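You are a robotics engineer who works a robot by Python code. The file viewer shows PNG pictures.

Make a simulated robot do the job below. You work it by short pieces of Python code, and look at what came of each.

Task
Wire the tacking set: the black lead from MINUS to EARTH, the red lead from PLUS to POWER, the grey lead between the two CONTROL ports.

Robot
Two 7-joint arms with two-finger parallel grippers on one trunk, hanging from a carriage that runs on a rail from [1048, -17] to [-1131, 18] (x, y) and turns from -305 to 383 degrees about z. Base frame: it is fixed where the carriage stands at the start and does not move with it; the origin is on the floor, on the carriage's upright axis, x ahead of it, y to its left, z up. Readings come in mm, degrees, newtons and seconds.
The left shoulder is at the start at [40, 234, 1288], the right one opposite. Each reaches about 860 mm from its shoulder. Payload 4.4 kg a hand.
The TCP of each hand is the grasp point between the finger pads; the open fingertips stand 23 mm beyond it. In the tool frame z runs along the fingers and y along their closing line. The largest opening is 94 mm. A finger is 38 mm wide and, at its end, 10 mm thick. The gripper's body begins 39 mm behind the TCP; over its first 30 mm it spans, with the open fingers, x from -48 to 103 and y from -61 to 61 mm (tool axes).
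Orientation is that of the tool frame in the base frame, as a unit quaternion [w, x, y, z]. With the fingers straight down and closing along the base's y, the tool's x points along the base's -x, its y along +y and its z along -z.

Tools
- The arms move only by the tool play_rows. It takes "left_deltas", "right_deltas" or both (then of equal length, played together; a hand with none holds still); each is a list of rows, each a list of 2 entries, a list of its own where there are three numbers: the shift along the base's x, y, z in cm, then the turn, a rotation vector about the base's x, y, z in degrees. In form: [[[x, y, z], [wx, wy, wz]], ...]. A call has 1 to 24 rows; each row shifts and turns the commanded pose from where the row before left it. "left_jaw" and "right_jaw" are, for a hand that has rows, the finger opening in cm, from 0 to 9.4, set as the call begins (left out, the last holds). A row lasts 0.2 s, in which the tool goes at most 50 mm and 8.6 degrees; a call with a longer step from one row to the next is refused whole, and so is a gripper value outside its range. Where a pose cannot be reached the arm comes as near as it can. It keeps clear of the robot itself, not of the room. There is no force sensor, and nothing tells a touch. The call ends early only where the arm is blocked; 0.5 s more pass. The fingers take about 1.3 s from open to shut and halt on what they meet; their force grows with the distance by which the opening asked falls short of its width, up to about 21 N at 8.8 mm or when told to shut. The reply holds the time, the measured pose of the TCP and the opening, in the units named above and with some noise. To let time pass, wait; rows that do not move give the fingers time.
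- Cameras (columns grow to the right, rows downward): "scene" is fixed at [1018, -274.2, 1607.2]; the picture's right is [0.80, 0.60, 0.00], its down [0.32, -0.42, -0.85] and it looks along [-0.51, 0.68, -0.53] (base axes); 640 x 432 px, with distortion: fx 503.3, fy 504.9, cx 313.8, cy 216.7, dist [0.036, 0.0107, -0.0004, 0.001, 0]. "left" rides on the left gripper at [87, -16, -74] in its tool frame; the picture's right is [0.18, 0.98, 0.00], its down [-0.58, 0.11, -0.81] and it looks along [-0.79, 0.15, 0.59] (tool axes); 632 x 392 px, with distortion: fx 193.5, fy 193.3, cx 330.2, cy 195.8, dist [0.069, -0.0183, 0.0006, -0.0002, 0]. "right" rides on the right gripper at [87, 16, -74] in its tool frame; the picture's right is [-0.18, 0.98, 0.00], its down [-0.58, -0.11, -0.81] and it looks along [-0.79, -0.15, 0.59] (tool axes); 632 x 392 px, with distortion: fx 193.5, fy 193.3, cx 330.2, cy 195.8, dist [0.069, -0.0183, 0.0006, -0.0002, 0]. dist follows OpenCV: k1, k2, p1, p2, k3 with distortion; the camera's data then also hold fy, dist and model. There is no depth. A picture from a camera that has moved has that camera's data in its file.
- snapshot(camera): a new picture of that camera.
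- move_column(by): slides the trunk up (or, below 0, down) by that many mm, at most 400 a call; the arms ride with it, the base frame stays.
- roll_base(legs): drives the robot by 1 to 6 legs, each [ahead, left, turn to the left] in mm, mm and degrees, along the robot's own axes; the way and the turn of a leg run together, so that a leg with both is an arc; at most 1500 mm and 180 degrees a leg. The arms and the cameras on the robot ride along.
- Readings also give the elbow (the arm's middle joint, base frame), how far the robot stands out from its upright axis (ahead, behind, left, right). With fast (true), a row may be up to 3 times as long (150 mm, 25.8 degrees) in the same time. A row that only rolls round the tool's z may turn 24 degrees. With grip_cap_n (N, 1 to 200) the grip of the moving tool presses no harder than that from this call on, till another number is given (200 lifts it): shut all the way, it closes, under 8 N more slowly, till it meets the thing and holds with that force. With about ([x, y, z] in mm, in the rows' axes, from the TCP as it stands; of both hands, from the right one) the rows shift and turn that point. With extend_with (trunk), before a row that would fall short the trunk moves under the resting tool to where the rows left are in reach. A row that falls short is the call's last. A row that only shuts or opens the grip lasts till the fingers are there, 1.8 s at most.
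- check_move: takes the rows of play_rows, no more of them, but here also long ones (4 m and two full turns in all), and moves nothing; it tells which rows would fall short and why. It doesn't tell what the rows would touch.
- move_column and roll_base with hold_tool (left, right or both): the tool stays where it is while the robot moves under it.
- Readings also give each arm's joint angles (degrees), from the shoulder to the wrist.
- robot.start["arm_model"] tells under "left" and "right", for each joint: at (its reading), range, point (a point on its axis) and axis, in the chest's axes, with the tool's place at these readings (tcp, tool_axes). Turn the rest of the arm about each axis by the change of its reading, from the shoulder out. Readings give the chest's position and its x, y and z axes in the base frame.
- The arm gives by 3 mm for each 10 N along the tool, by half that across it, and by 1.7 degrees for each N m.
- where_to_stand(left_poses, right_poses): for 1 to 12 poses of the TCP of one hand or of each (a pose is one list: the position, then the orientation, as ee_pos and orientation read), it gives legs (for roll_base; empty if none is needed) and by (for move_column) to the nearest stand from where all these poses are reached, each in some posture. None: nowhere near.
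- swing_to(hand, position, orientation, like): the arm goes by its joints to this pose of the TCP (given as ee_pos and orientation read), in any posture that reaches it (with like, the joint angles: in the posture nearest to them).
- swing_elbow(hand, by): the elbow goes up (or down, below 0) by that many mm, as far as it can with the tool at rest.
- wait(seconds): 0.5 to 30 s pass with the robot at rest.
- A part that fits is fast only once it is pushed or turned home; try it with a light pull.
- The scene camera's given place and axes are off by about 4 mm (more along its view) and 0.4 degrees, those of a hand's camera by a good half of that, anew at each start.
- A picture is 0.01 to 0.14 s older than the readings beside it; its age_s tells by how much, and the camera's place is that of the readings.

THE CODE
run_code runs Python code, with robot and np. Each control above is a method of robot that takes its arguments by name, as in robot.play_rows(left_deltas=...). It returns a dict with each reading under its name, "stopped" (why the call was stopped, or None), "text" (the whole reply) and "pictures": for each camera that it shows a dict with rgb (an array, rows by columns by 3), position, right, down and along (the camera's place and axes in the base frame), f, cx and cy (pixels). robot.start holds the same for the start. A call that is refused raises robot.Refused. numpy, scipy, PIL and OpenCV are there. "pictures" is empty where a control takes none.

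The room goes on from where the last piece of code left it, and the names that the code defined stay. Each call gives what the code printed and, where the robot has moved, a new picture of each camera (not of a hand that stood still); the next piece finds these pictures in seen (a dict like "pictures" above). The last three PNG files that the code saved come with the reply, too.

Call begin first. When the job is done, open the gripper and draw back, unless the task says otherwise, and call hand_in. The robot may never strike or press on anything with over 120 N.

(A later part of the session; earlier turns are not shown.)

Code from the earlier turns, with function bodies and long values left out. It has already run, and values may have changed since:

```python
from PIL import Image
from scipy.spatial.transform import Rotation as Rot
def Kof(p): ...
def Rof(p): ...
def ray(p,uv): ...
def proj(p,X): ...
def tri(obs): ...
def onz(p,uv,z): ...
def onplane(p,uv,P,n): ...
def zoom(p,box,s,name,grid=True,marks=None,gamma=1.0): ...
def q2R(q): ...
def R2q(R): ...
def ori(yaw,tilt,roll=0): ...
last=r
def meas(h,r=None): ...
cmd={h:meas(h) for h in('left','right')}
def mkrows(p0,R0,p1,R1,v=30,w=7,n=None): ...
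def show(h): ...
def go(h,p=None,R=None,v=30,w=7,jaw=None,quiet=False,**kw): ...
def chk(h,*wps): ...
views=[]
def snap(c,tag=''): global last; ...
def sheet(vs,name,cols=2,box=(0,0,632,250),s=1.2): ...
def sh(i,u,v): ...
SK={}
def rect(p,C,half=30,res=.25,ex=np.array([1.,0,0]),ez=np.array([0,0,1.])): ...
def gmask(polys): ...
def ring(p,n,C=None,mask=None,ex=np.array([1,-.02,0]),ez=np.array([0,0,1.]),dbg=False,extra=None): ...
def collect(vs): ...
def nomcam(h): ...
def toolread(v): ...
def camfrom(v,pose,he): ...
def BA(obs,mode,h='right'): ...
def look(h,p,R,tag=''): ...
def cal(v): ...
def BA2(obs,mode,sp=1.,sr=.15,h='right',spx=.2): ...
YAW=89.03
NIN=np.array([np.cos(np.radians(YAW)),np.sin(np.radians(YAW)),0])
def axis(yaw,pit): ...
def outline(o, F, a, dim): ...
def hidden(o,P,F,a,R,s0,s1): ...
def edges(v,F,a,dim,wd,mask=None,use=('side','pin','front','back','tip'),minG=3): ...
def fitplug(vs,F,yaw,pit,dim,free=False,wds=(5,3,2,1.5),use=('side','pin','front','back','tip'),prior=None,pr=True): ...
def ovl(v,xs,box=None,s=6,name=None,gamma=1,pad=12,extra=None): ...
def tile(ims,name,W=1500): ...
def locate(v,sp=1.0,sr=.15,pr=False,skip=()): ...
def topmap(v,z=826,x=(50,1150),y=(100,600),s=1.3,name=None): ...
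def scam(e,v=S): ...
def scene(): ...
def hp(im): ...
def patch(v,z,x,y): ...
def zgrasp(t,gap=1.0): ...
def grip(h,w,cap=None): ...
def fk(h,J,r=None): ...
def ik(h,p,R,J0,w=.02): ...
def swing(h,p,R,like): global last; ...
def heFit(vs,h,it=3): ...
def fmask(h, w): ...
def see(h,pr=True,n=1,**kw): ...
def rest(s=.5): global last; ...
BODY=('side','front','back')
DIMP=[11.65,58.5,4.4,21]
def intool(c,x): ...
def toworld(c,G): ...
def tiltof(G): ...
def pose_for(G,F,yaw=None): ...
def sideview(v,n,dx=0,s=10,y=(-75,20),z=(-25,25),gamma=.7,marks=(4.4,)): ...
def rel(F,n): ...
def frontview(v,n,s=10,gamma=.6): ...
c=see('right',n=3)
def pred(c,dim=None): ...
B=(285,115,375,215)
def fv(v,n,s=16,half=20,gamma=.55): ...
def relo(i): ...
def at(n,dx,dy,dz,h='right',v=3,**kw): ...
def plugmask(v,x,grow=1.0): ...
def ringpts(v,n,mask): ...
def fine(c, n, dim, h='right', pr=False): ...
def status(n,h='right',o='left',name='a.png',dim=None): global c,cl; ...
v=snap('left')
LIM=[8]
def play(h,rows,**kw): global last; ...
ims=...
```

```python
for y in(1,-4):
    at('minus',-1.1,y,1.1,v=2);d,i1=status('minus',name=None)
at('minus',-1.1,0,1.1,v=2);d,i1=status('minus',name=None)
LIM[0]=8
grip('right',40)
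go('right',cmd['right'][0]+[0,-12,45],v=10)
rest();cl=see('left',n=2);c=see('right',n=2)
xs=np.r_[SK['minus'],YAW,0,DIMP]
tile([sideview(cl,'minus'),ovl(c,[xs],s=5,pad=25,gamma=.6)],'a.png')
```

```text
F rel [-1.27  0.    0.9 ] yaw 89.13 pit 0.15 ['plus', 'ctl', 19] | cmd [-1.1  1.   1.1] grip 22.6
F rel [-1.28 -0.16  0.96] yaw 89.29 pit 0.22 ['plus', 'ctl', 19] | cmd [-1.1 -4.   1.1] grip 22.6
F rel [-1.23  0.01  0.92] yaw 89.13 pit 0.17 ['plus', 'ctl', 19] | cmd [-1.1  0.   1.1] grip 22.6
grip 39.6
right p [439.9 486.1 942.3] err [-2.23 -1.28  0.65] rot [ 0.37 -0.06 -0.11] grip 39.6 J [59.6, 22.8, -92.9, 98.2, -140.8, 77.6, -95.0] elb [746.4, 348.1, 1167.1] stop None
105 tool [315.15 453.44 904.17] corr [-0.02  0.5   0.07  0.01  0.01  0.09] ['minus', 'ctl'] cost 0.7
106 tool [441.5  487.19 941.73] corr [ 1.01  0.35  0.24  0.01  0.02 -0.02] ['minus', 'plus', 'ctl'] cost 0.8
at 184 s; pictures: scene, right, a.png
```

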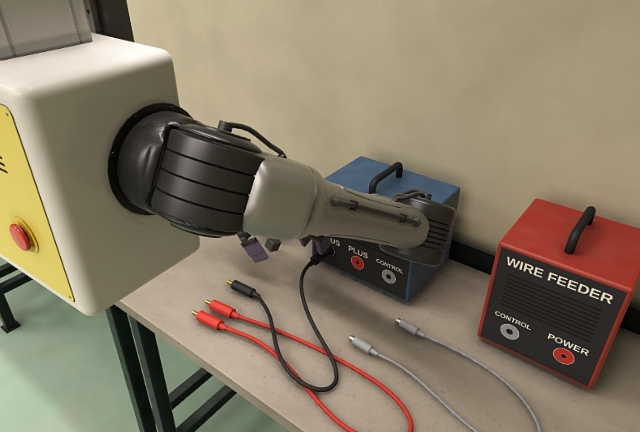

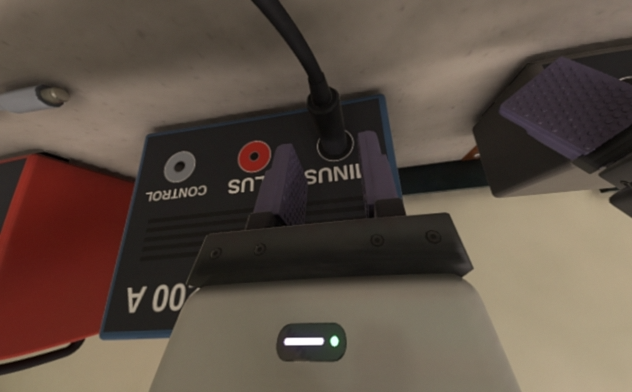

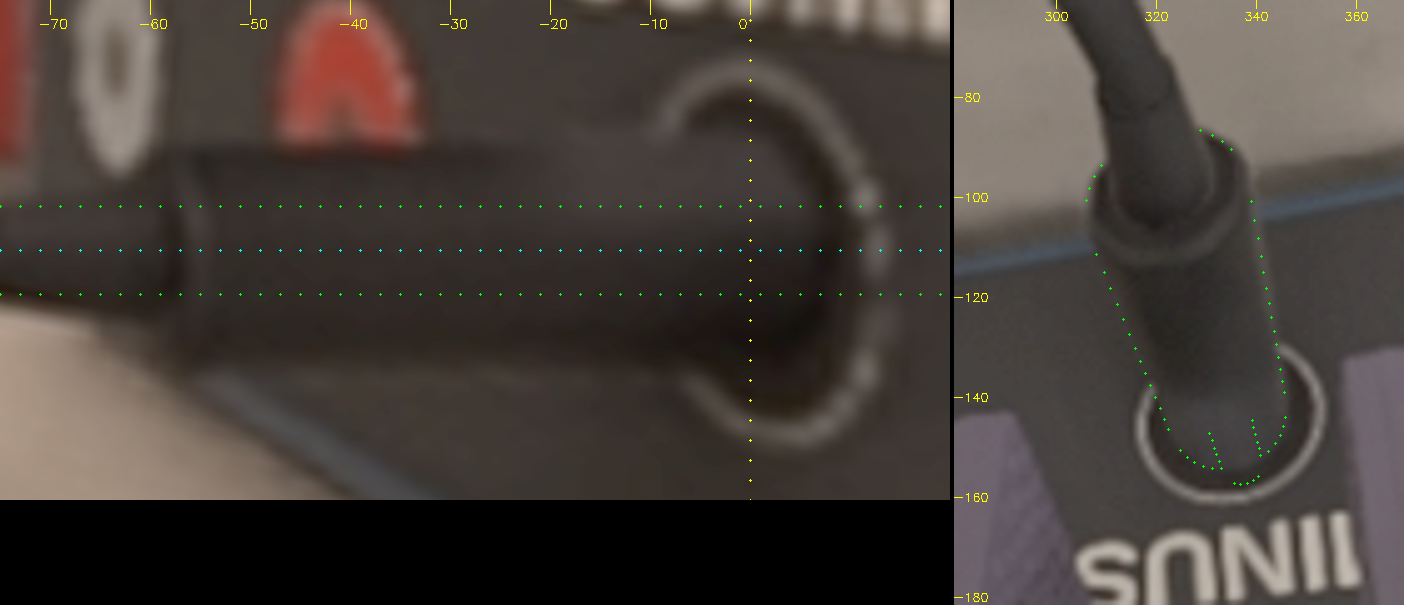

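```python
x=fitplug([c],SK['minus'],YAW,0,DIMP,use=BODY,wds=(2,1.5,1.5),prior=lambda z:np.r_[((z[:3]-SK['minus'])@NIN)/.2]);print(rel(x[:3],'minus'))
x=fitplug([c,cl],SK['minus'],YAW,0,DIMP,use=BODY,wds=(2,1.5,1.5),prior=lambda z:np.r_[((z[:3]-SK['minus'])@NIN)/.2]);print(rel(x[:3],'minus'))
held=[v for v in views[58:105] if v['cam']=='right']
print([v['id'] for v in held])
vh=fine(locate(held[-1]),'minus',DIMP)
a=ovl(vh,[pred(vh)],box=(305,160,360,215),s=12,gamma=.5)
b=ovl(vh,[np.r_[SK['minus'],YAW,0,DIMP]],box=(305,160,360,215),s=12,gamma=.5)
tile([a,b,frontview(vh,'minus',s=12),frontview(c,'minus',s=12)],'a.png')
```

```text
F [443.01 543.85 880.55] yaw,pit [89.11  0.39] dim [11.65 58.5   4.4  21.  ] n [43] med 0.16
[-0.77 -0.    0.25]
F [443.04 543.82 880.54] yaw,pit [89.09  0.49] dim [11.65 58.5   4.4  21.  ] n [43, 39] med 0.22
[-0.74 -0.03  0.24]
[58, 60, 62, 64, 66, 68, 70, 72, 74, 76, 78, 80, 82, 84, 86, 88, 91, 93, 95, 97, 99, 101, 103]
at 184 s; pictures: a.png
```

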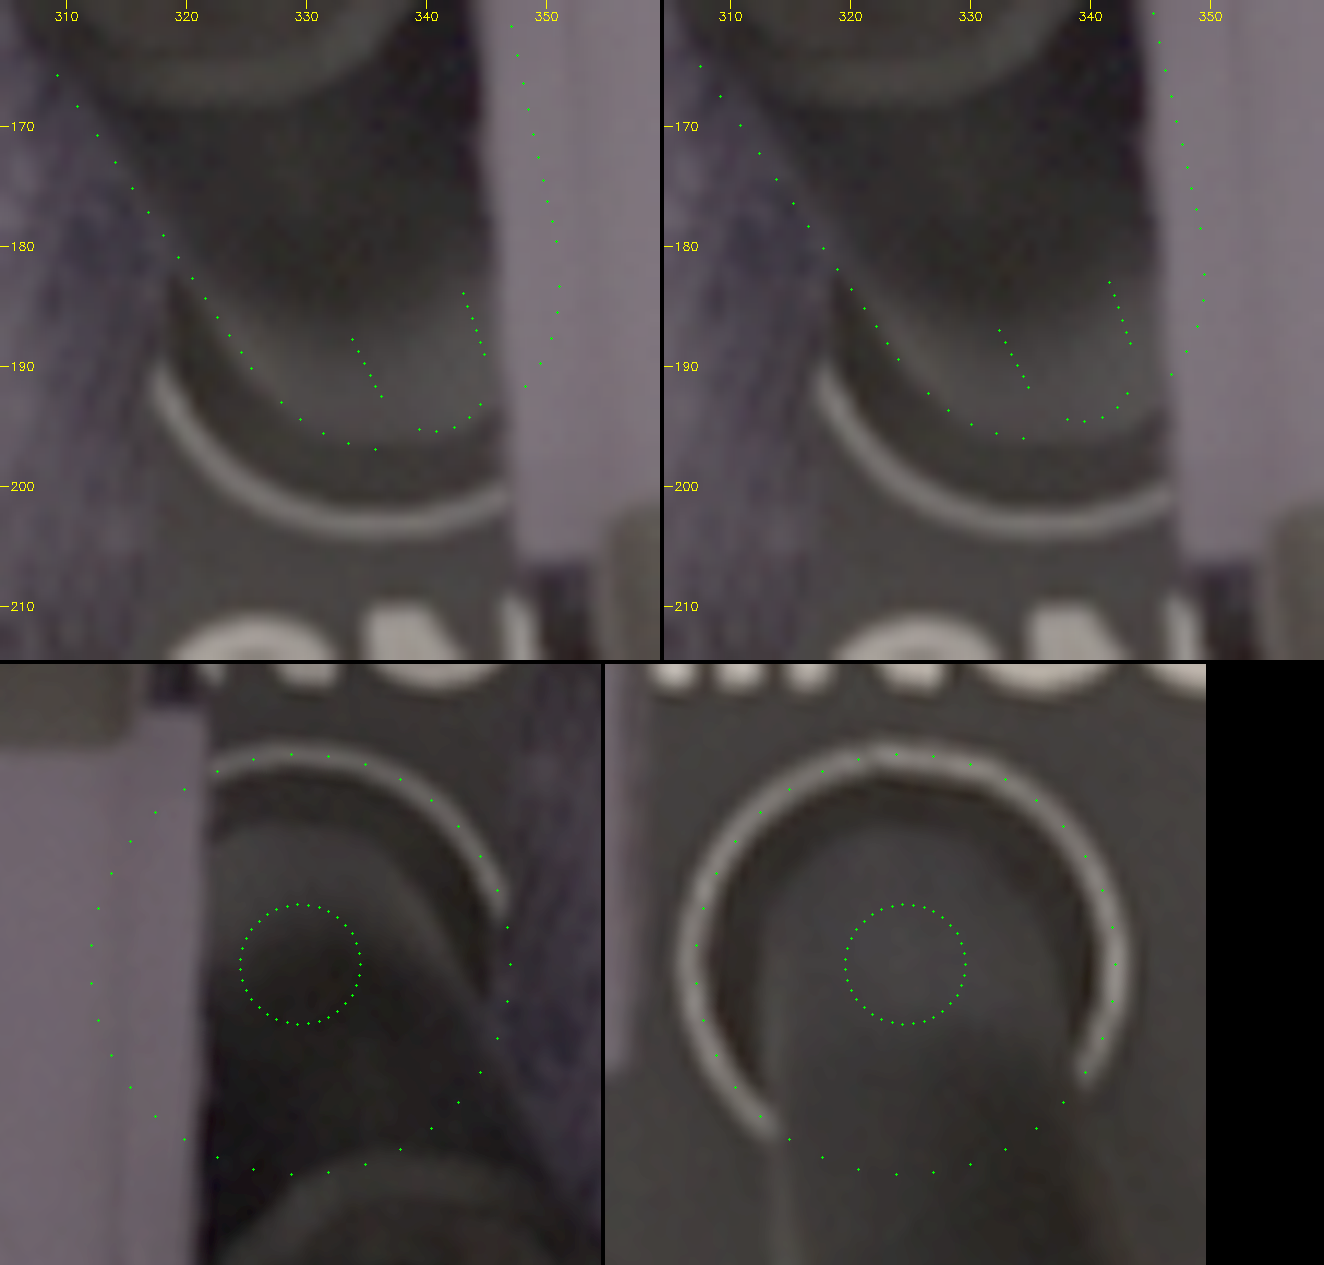

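```python
go('left',[130,420,960],ori(30,20))
go('right',[450,420,1000],ori(YAW,10),v=20,jaw=34)
go('right',[470,300,1090],ori(YAW,-12))
rest();c=see('right');topmap(c,name='a.png',x=(100,900))
chk('right',([370,330,950],ori(180,20)),([370,330,849],ori(180,20)),([260,400,930],ori(120,20)),([208,510,896],ori(YAW,20)))
```

```text
left p [130.3 417.6 959.8] err [ 0.3 -2.4 -0.2] rot [0.21 0.02 0.17] grip 94.0 J [30.1, 57.3, -55.3, 113.1, 61.0, -64.5, -14.6] elb [-131.6, 149.5, 1161.6] stop None
right p [ 448.4  420.  1001.6] err [-1.6  0.   1.6] rot [ 0.47 -0.18  0.14] grip 33.6 J [62.0, 26.6, -89.8, 112.8, -128.3, 88.1, -91.0] elb [771.3, 349.7, 1185.0] stop None
right p [ 467.7  299.9 1089.9] err [-2.3 -0.1 -0.1] rot [ 0.39 -0.02  0.08] grip 33.6 J [63.5, 30.0, -81.4, 130.6, -99.3, 98.5, -79.1] elb [792.6, 349.8, 1202.2] stop None
107 tool [ 469.44  300.18 1090.47] corr [-0.04 -0.11 -0.68 -0.07  0.03  0.02] ['plus', 'earth', 'fctl', 'pow'] cost 0.5
every row is in reach
at 189 s; pictures: scene, right, left, a.png
```

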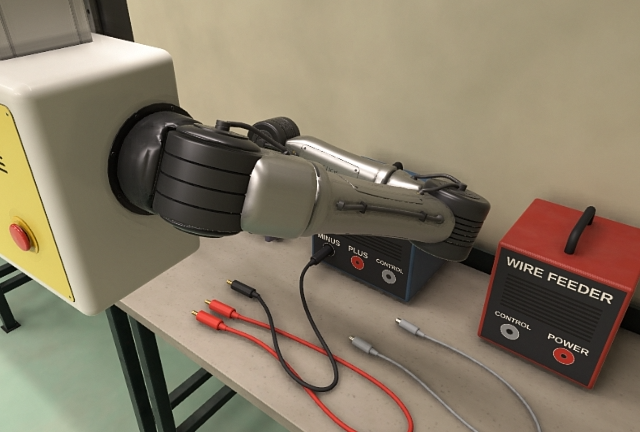

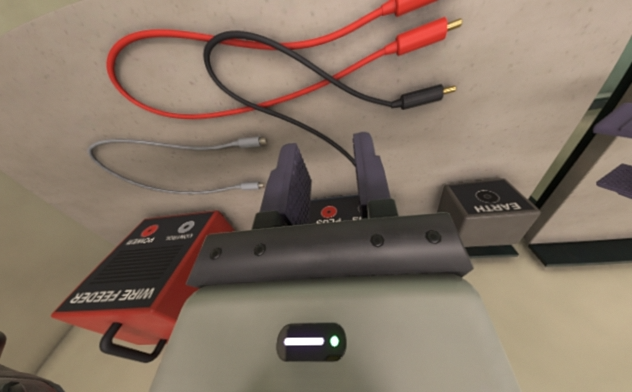

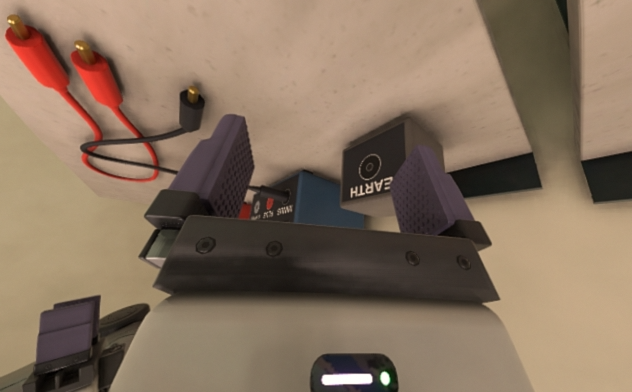

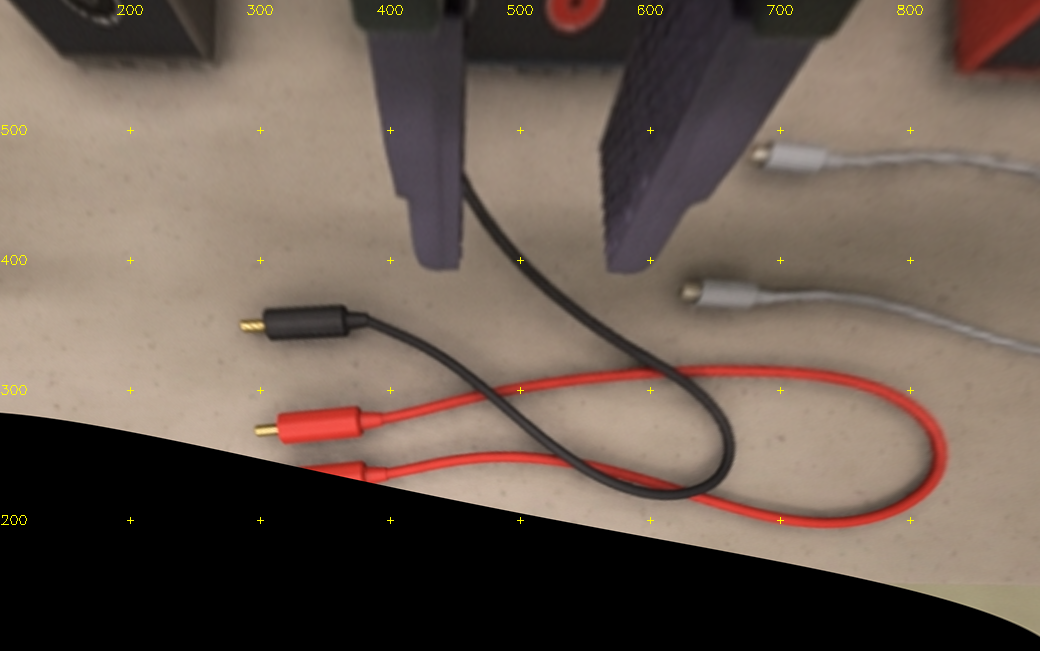

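```python
def onbench(dim): return lambda z:np.r_[(z[2]-(820.6+dim[0]))/.4,z[4]/.5]
def grasp_pose(x,t,back,z):
    f=axis(x[3],0);p=x[:3]-f*back;p[2]=z;return p,ori(x[3],t)
x=fitplug([c],[308,349,832.3],183,0,DIMP,use=BODY,prior=onbench(DIMP))
p,R=grasp_pose(x,20,44,910)
go('right',[400,330,990],ori(140,10));go('right',p+[12,0,0],R);rest()
c=see('right');cl=see('left')
x=fitplug([c,cl],x[:3],x[3],0,DIMP,use=BODY,prior=onbench(DIMP))
p,R=grasp_pose(x,20,44,872);go('right',p,R,v=10);rest();c=see('right')
x=fitplug([c],x[:3],x[3],0,DIMP,use=BODY,prior=onbench(DIMP),wds=(3,2,1.5))
d=grasp_pose(x,20,44,872)[0]-c['tool'][0];print(d)
go('right',cmd['right'][0]+[d[0]*.7,d[1]*.7,-23.3],v=6);rest();c=see('right')
x=fitplug([c],x[:3],x[3],0,DIMP,use=BODY,prior=onbench(DIMP),wds=(3,2,1.5));G=intool(c,x);print(G)
ovl(c,[x],s=5,pad=35,name='a.png',gamma=.7);
```

```text
F [308.95 348.36 832.25] yaw,pit [182.84  -0.01] dim [11.65 58.5   4.4  21.  ] n [46] med 0.09
right p [396.2 330.3 990.3] err [-3.8  0.3  0.3] rot [ 0.14 -0.05  0.1 ] grip 33.6 J [62.0, 21.8, -97.9, 120.7, -129.8, 82.2, -126.9] elb [740.4, 355.4, 1178.4] stop None
right p [362.5 348.9 909.4] err [-2.4  -1.64 -0.6 ] rot [0.41 0.4  0.23] grip 33.6 J [67.7, 17.5, -114.0, 105.1, -124.2, 48.2, -171.6] elb [715.8, 375.0, 1197.1] stop None
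108 tool [365.11 349.78 910.33] corr [-0.33 -0.31  0.31  0.02  0.02  0.04] ['earth'] cost 0.2
109 tool [131.52 417.65 960.49] corr [0.83 0.3  0.13 0.02 0.08 0.09] ['minus', 'ctl', 'earth'] cost 1.5
F [308.14 347.63 832.34] yaw,pit [182.89  -0.03] dim [11.65 58.5   4.4  21.  ] n [46, 46] med 0.19
right p [350.  348.8 873.1] err [-2.09 -1.05  1.1 ] rot [ 0.38  0.18 -0.04] grip 33.6 J [68.6, 12.0, -121.1, 98.8, -125.0, 41.2, -167.8] elb [681.8, 381.3, 1195.6] stop None
110 tool [351.73 347.69 872.51] corr [0. 0. 0. 0. 0. 0.] [] cost 0.0
F [309.24 346.95 832.69] yaw,pit [182.5   -0.08] dim [11.65 58.5   4.4  21.  ] n [46] med 0.14
[ 1.47  1.19 -0.51]
right p [351.6 349.1 849.6] err [-1.52 -1.58  0.9 ] rot [0.28 0.29 0.09] grip 33.6 J [66.5, 11.4, -122.0, 95.1, -125.5, 39.0, -169.3] elb [677.3, 377.0, 1183.7] stop None
111 tool [352.49 350.79 848.86] corr [0. 0. 0. 0. 0. 0.] [] cost 0.0
F [307.89 348.31 832.49] yaw,pit [183.06  -0.05] dim [11.65 58.5   4.4  21.  ] n [43] med 0.1
(array([-36.25,   0.33,  30.81]), array([-0.94,  0.  ,  0.35]))
at 197 s; pictures: scene, right, a.png
```

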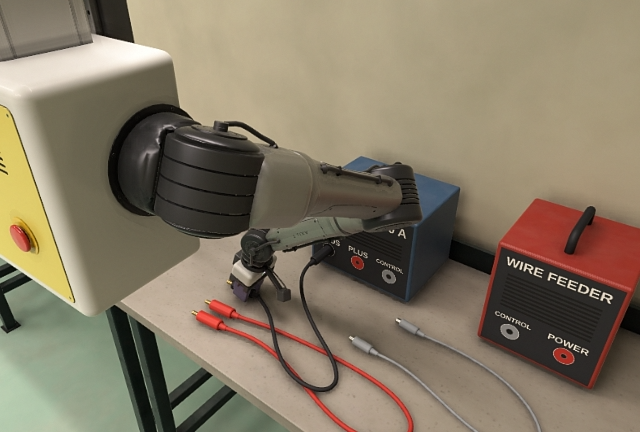

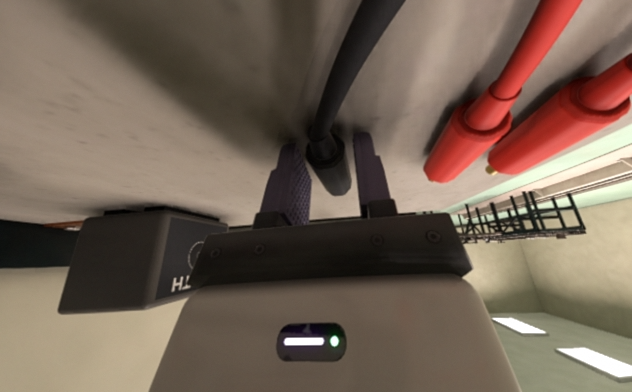

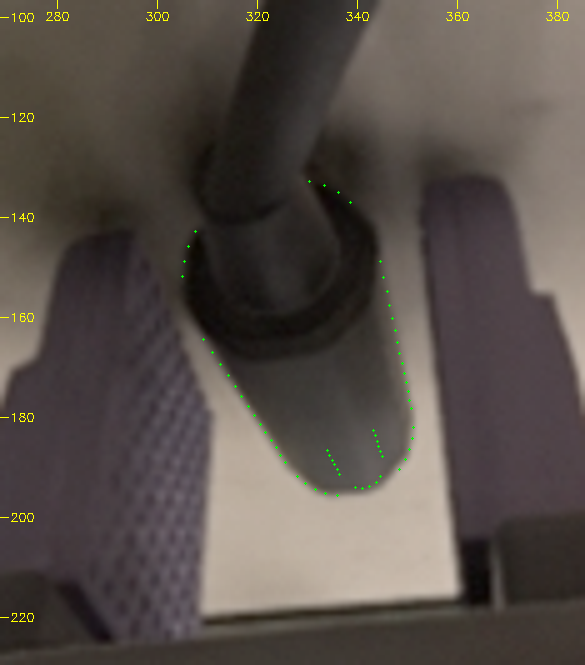

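```python
grip('right',0,200)
go('right',cmd['right'][0]+[0,2,45],v=8);rest();c=see('right',n=2);cl=see('left',n=2)
def holdfit(c,cl,G,dim,sy=.3):
    F,yw,pt=toworld(c,G)
    def prior(z):
        g=intool(c,z);return np.r_[(g[0][1]-.2)/sy,np.degrees(g[1][1])/.3]
    x=fitplug([c,cl] if cl else [c],F,yw,pt,dim,use=BODY,wds=(3,2,1.5),prior=prior);g=intool(c,x);print(g,tiltof(g));return x,g
x2,G2=holdfit(c,cl,G,DIMP)
tile([ovl(c,[x2],s=6,pad=15,gamma=.7),ovl(cl,[x2],s=7,pad=20,gamma=.7)],'a.png')
```

```text
grip 23.0
right p [352.5 351.3 894.2] err [-0.62 -1.38  0.5 ] rot [-0.08 -0.19 -0.08] grip 0.0 J [71.2, 12.8, -120.6, 101.3, -122.6, 42.3, -167.9] elb [687.4, 384.4, 1210.6] stop None
112 tool [353.53 351.97 893.22] corr [-0.21 -0.16  0.37  0.03  0.02  0.02] ['earth'] cost 0.2
113 tool [131.37 417.62 960.55] corr [0.7  0.26 0.1  0.01 0.05 0.09] ['minus', 'ctl', 'earth'] cost 1.1
F [312.92 349.74 877.48] yaw,pit [182.84   0.11] dim [11.65 58.5   4.4  21.  ] n [2, 15] med 0.19
(array([-32.86,   0.19,  28.67]), array([-0.94, -0.  ,  0.34])) 19.8411497848914
at 201 s; pictures: scene, right, a.png
```

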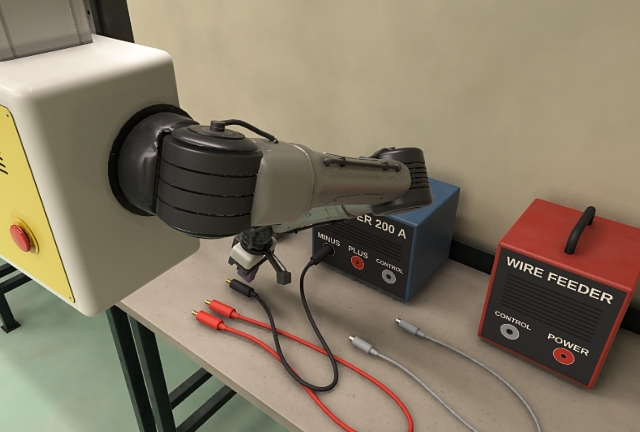

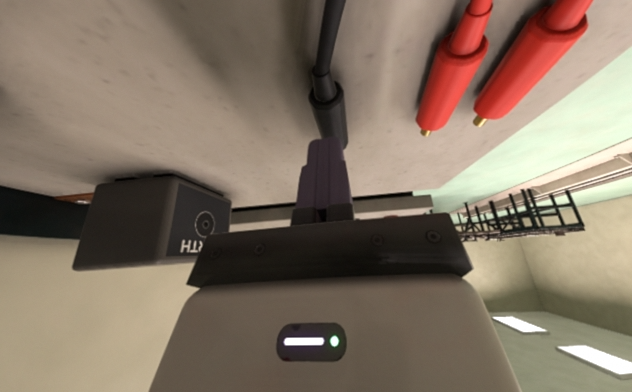

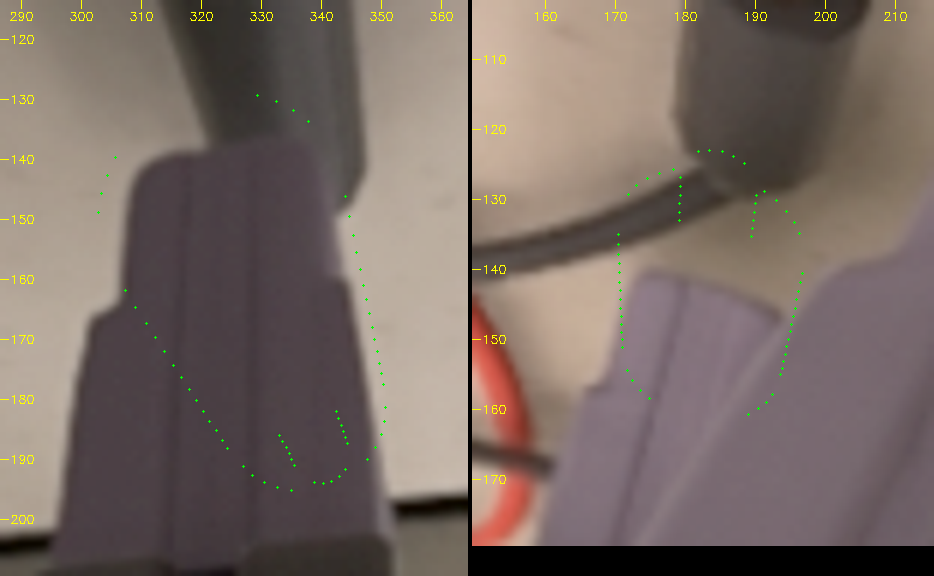

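```python
grip('right',36)
go('right',[362,350,905],ori(183,14),v=10);rest()
c=see('right');cl=see('left')
x=fitplug([c,cl],x[:3],x[3],0,DIMP,use=BODY,prior=onbench(DIMP))
def descend(x,t,back,dim,gap=.3,h='right'):
    global c
    z=zgrasp(t,gap)
    p,R=grasp_pose(x,t,back,z+23);go(h,p,R,v=10);rest();c=see(h,pr=False)
    x=fitplug([c],x[:3],x[3],0,dim,use=BODY,prior=onbench(dim),wds=(3,2,1.5))
    p,R=grasp_pose(x,t,back,z+23);d=p-c['tool'][0];print(d)
    go(h,cmd[h][0]+[d[0]*.7,d[1]*.7,-23],R,v=6);rest();c=see(h,pr=False)
    x=fitplug([c],x[:3],x[3],0,dim,use=BODY,prior=onbench(dim),wds=(3,2,1.5));g=intool(c,x)
    print(g,'axis below TCP',(c['tool'][0]-x[:3])[2],'at touch',zgrasp(t,0)-820.6-dim[0])
    return x,g
x,G=descend(x,14,45,DIMP)
ovl(c,[x],s=5,pad=35,name='a.png',gamma=.7);
```

```text
grip 36.2
right p [361.6 347.7 906.5] err [-0.4 -2.3  1.5] rot [0.05 0.02 0.23] grip 36.2 J [74.1, 11.5, -121.5, 103.4, -120.0, 48.2, -166.6] elb [678.4, 394.2, 1232.0] stop None
114 tool [363.38 349.06 905.61] corr [ 0.07 -0.21 -0.89 -0.07 -0.05  0.01] ['earth'] cost 0.7
115 tool [131.47 417.65 960.54] corr [0.79 0.29 0.09 0.02 0.08 0.09] ['minus', 'ctl', 'earth'] cost 1.4
F [303.09 348.64 832.24] yaw,pit [181.08   0.06] dim [11.65 58.5   4.4  21.  ] n [46, 46] med 0.29
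right p [346.9 349.4 869.9] err [-1.18 -0.09  0.29] rot [-0.23  0.13 -0.12] grip 36.2 J [69.6, 8.7, -121.9, 97.0, -121.7, 46.4, -165.8] elb [663.6, 384.0, 1198.2] stop None
F [302.39 349.2  833.04] yaw,pit [181.01   0.03] dim [11.65 58.5   4.4  21.  ] n [46] med 0.1
[-0.38  0.89 -0.71]
right p [346.7 349.7 847.5] err [-1.12 -0.41  0.89] rot [-0.12  0.36 -0.08] grip 36.2 J [67.4, 7.9, -122.8, 93.2, -122.3, 44.5, -167.2] elb [655.1, 379.2, 1188.1] stop None
F [303.24 348.17 832.23] yaw,pit [181.41   0.02] dim [11.65 58.5   4.4  21.  ] n [46] med 0.04
(array([-40.7 ,   0.56,  25.05]), array([-0.97,  0.01,  0.24])) axis below TCP 14.373825881710445 at touch 14.063317720741543
at 208 s; pictures: scene, right, a.png
```

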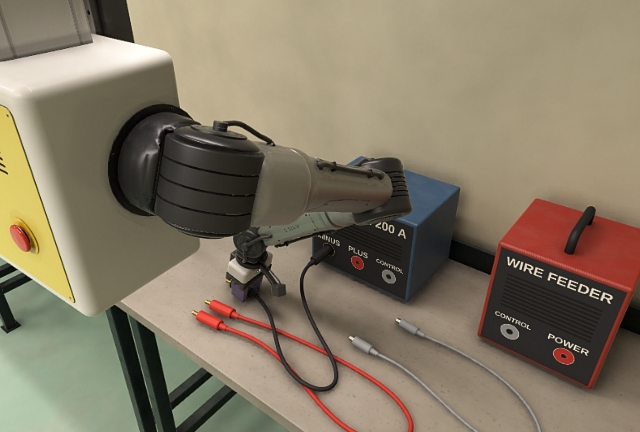

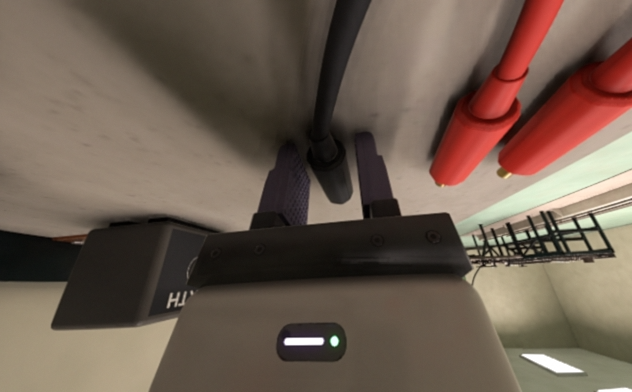

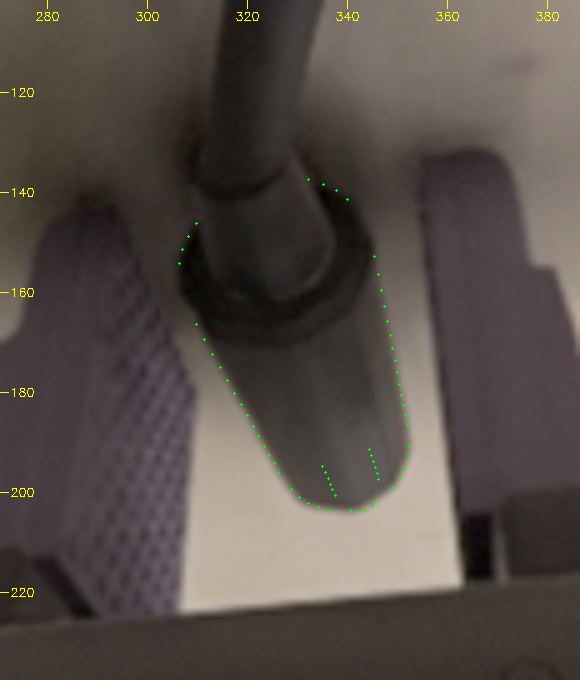

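```python
grip('right',0,200);rest(1);print(last['right_grip_width'])
go('right',cmd['right'][0]+[0,0,6],v=2);rest(1);print(last['right_grip_width'])
if last['right_grip_width']>20:
    go('right',cmd['right'][0]+[0,0,30],v=6);rest();c=see('right',n=2);cl=see('left',n=2)
    x2,G2=holdfit(c,cl,G,DIMP)
    tile([ovl(c,[x2],s=6,pad=15,gamma=.7),ovl(cl,[x2],s=7,pad=20,gamma=.7)],'a.png')
```

```text
grip 22.8
22.8
right p [346.9 349.5 852.5] err [-0.92 -0.61 -0.11] rot [-0.22  0.25  0.05] grip 22.8 J [67.9, 8.1, -122.7, 94.1, -122.2, 45.0, -166.8] elb [658.2, 381.2, 1192.0] stop None
22.8
right p [345.8 351.2 883.3] err [-2.02  1.09  0.69] rot [-0.22  0.25  0.05] grip 22.8 J [71.0, 9.1, -121.5, 98.7, -121.1, 47.3, -165.3] elb [665.2, 386.3, 1211.8] stop None
118 tool [347.7  348.79 882.3 ] corr [0. 0. 0. 0. 0. 0.] [] cost 0.0
119 tool [131.44 417.65 960.56] corr [0.76 0.3  0.11 0.02 0.09 0.09] ['minus', 'ctl', 'earth'] cost 1.4
F [302.99 349.36 867.41] yaw,pit [178.12  -2.25] dim [11.65 58.5   4.4  21.  ] n [9, 30] med 0.13
(array([-39.66,  -1.46,  25.42]), array([-0.96, -0.05,  0.28])) 16.4801473845395
at 215 s; pictures: scene, right, a.png
```

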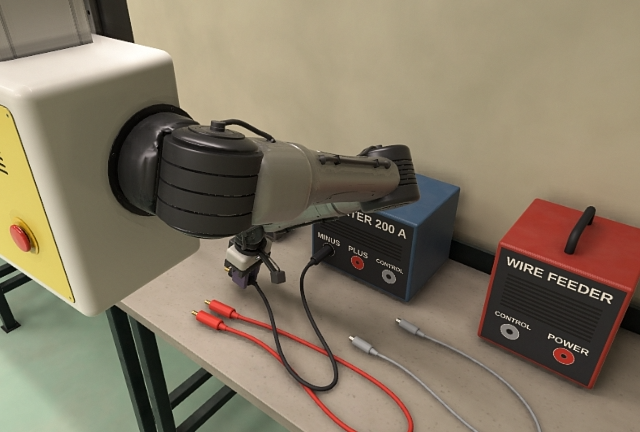

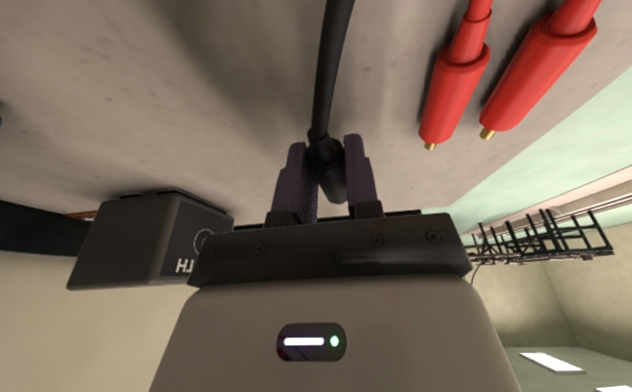

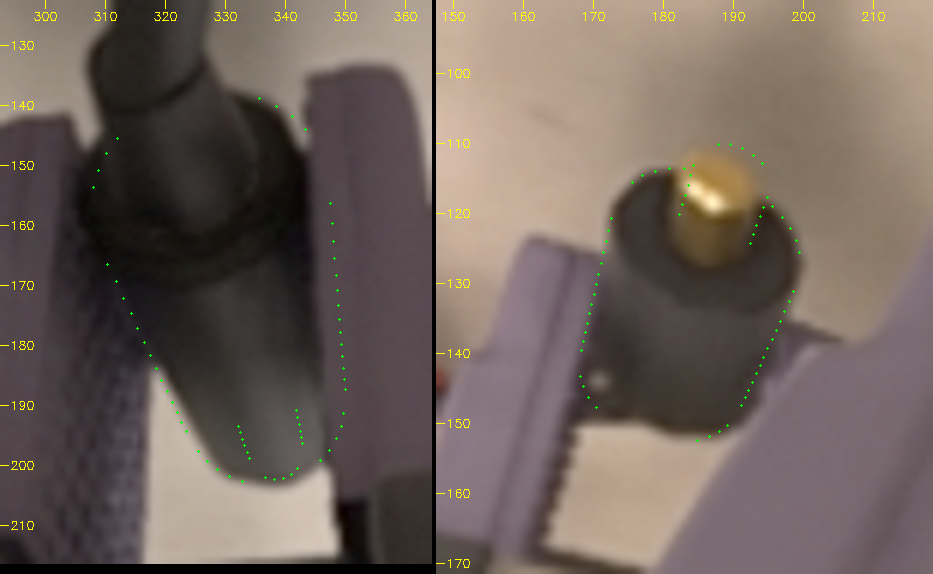

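```python
def straight(G): a=G[1]*[1,0,1];return (G[0]*[1,0,1]+[0,.2,0],a/np.linalg.norm(a))
G=straight(G);print(tiltof(G))
a0=ovl(c,[pred(c)],box=B,s=5,gamma=.6)
go('left',[40,440,960],ori(20,25))
go('right',[290,390,915],ori(140,14),v=12,w=5)
p,R=pose_for(G,SK['earth']-NIN*38);go('right',p,R,v=12,w=5)
go('left',[80,460,905],ori(20,30),v=15)
d,i1=status('earth',name=None);tile(i1+[a0,ovl(c,[pred(c)],box=B,s=5,gamma=.6)],'a.png')
```

```text
14.094732213902066
left p [ 40.7 439.2 959.4] err [ 0.7 -0.8 -0.6] rot [ 0.04  0.26 -0.16] grip 94.0 J [30.7, 64.1, -53.4, 100.7, 82.2, -57.6, -46.9] elb [-156.1, 132.1, 1199.0] stop None
right p [290.7 389.1 915.1] err [ 0.7 -0.9  0.1] rot [ 0.28 -0.05  0.14] grip 22.8 J [66.9, 3.3, -110.4, 91.8, -127.2, 62.0, -127.0] elb [624.6, 378.7, 1193.5] stop None
right p [206.1 462.5 896. ] err [-1.66 -1.62  1.27] rot [0.29 0.01 0.24] grip 22.8 J [59.6, -15.8, -101.7, 55.2, -128.4, 69.9, -95.3] elb [499.3, 333.0, 1165.4] stop None
left p [ 79.8 459.9 905. ] err [-0.2 -0.1 -0. ] rot [ 0.1   0.25 -0.05] grip 94.0 J [29.0, 55.2, -54.3, 92.2, 81.6, -52.5, -51.4] elb [-126.2, 150.2, 1154.0] stop None
F rel [ -0.2  -39.21   1.24] yaw 89.57 pit 0.34 ['minus', 'plus', 'ctl', 20] | cmd [  0. -38.  -0.] grip 22.8
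at 224 s; pictures: scene, right, left, a.png
```

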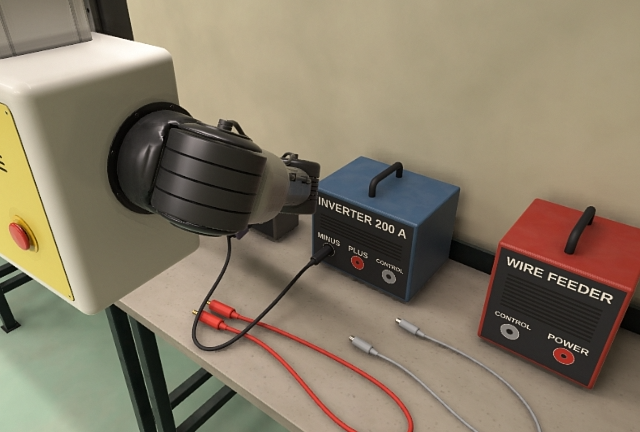

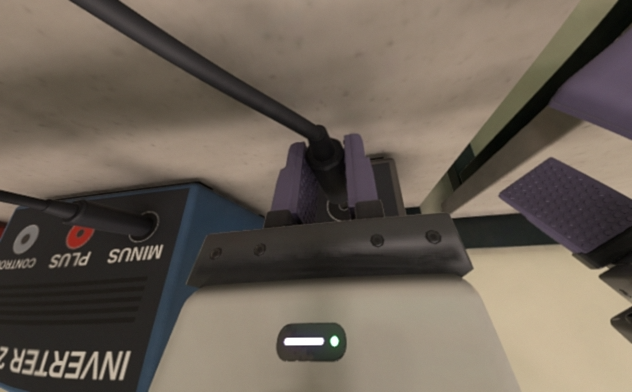

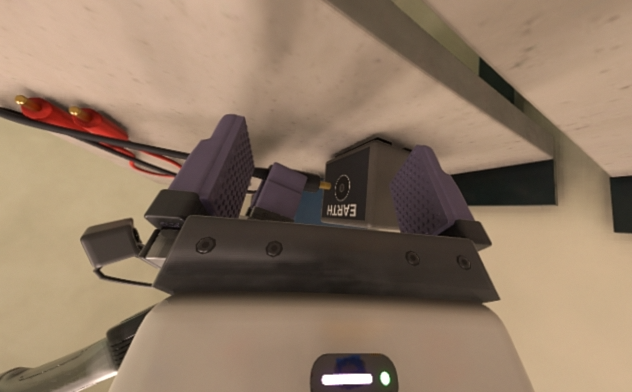

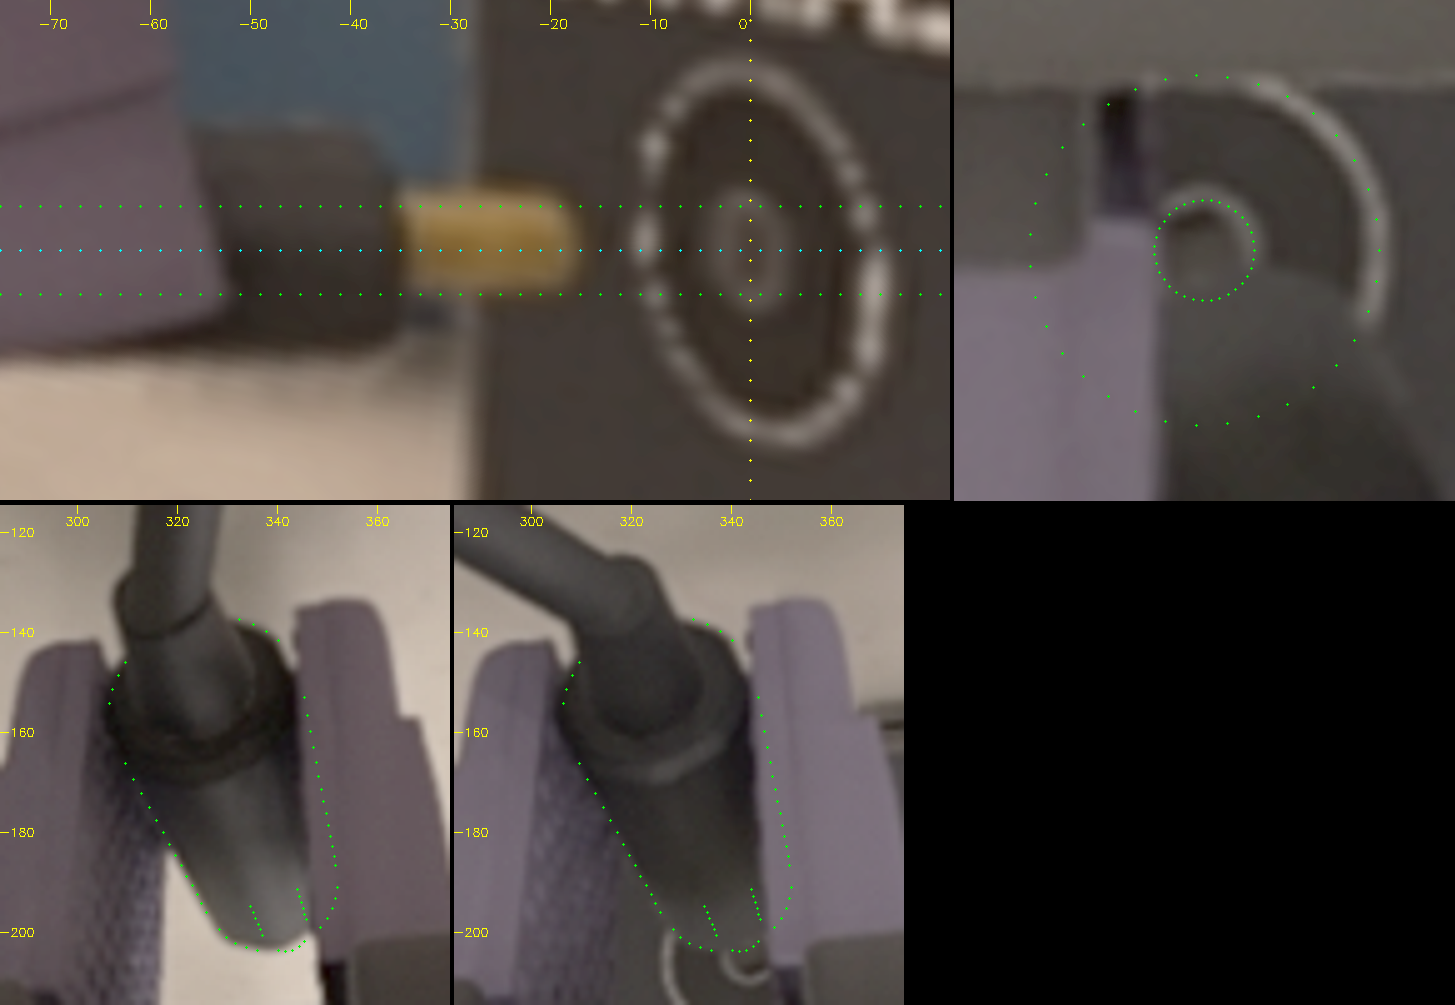

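```python
def cmdrel(n,h='right'): return rel(cmd[h][0]+cmd[h][1]@G[0],n)
def servo(n,tx,tz,y,dim=None,it=4,tol=.3,o=None):
    k=cmdrel(n);cx,cz=k[0],k[2]
    for i in range(it):
        at(n,cx,y-4,cz,v=4);at(n,cx,y,cz,v=2);d,i1=status(n,name=None,dim=dim,o=o)
        if abs(d[0]-tx)<tol and abs(d[2]-tz)<tol: break
        if i<it-1: cx+=.75*(tx-d[0]);cz+=.75*(tz-d[2])
    return cx,cz
at('earth',-.5,-28,0)
cx,cz=servo('earth',-.5,.6,-22)
at('earth',cx,-14,cz,v=2);d,i1=status('earth')
```

```text
F rel [ -1.25 -23.92   1.54] yaw 89.53 pit 0.29 ['minus', 'plus', 'ctl', 15] | cmd [ -0.5 -22.   -0. ] grip 22.8
F rel [ -1.4  -23.45   1.24] yaw 89.59 pit 0.27 ['minus', 'plus', 13] | cmd [  0.07 -22.    -0.71] grip 22.8
F rel [ -0.78 -23.54   0.03] yaw 89.58 pit 0.3 ['minus', 'plus', 15] | cmd [  0.74 -22.    -1.19] grip 22.8
F rel [  0.29 -22.89   0.98] yaw 89.55 pit 0.37 ['minus', 'plus', 'ctl', 20] | cmd [  0.95 -22.    -0.76] grip 22.8
F rel [ -0.61 -15.24   0.38] yaw 89.66 pit 0.3 ['minus', 'plus', 17] | cmd [  0.95 -14.    -0.76] grip 22.8
at 234 s; pictures: scene, right, a.png
```

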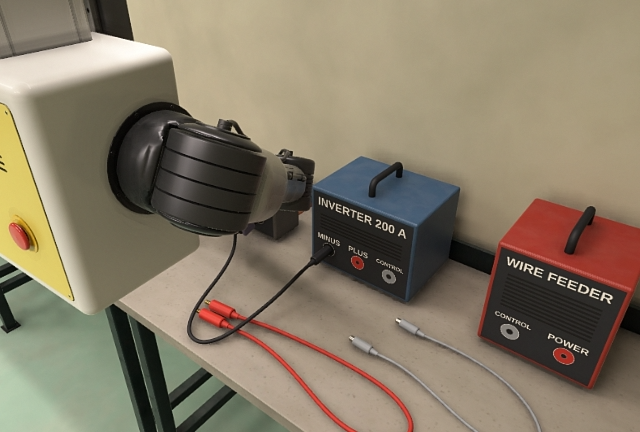

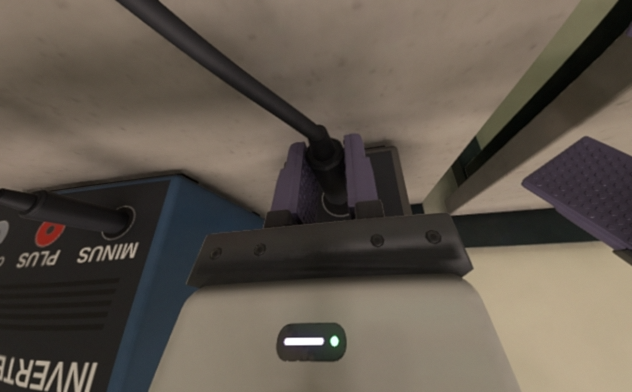

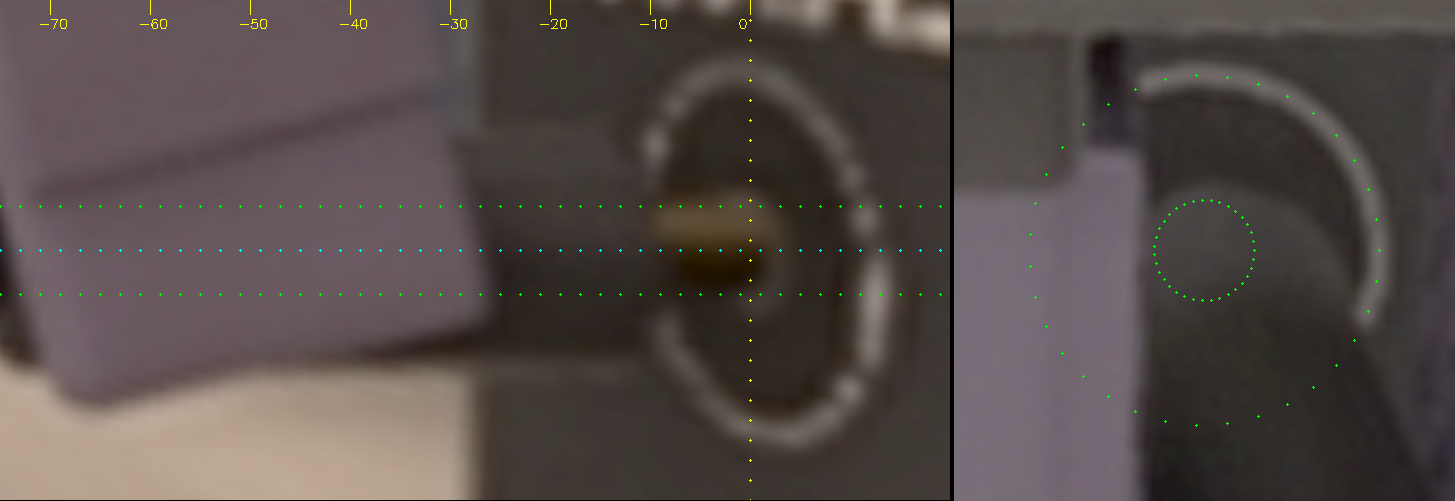

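```python
for dx,dz in[(2.8,-.7),(-1.8,-.7),(.5,1.6),(.5,-3),(.5,-.7)]:
    at('earth',dx,-11,dz,v=1.5);d,i1=status('earth',name=None,o=None)
def home(n,cx,cz,dim=None,ys=(-5,0,3,5,7,9,11),o='left'):
    LIM[0]=18;ims=[]
    try:
        for y in ys:
            at(n,cx,y,cz,v=1.5);d,i1=status(n,name=None,dim=dim,o=o)
            if d[1]>-1.3: break
    finally: LIM[0]=8
    tile(i1+[ovl(c,[pred(c,dim)],box=B,s=5,gamma=.5)],'a.png');return d
d=home('earth',.5,-.7,ys=(-5,0,3,5,7,9))
```

```text
F rel [ -0.41 -13.83   0.44] yaw 89.96 pit -0.11 ['minus', 'plus', 15] | cmd [  2.8 -11.   -0.7] grip 22.8
F rel [ -0.89 -13.73   0.45] yaw 89.07 pit 0.03 ['minus', 'plus', 22] | cmd [ -1.8 -11.   -0.7] grip 22.8
F rel [ -0.63 -13.61   0.59] yaw 89.46 pit -0.31 ['minus', 'plus', 23] | cmd [  0.5 -11.    1.6] grip 22.8
F rel [ -0.9  -13.18   0.18] yaw 89.22 pit 0.59 ['minus', 'plus', 22] | cmd [  0.5 -11.   -3. ] grip 22.8
F rel [ -0.7  -12.43   0.24] yaw 89.29 pit -0.06 ['minus', 'plus', 19] | cmd [  0.5 -11.   -0.7] grip 22.8
F rel [-0.77 -7.28  0.24] yaw 89.18 pit -0.02 ['minus', 'plus', 21] | cmd [ 0.5 -5.  -0.7] grip 22.8
F rel [-0.68 -5.94  0.14] yaw 89.16 pit -0.09 ['minus', 'plus', 21] | cmd [ 0.5  0.  -0.7] grip 22.8
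F rel [-0.9  -5.06  0.25] yaw 89.02 pit -0.09 ['minus', 'plus', 21] | cmd [ 0.5  3.  -0.7] grip 22.8
F rel [-1.06 -4.44  0.29] yaw 89.09 pit -0.23 ['minus', 'plus', 20] | cmd [ 0.5  5.  -0.7] grip 22.8
F rel [-0.82 -0.1   0.09] yaw 89.11 pit -0.05 ['minus', 'plus', 20] | cmd [ 0.5  7.  -0.7] grip 22.8
at 249 s; pictures: scene, right, a.png
```

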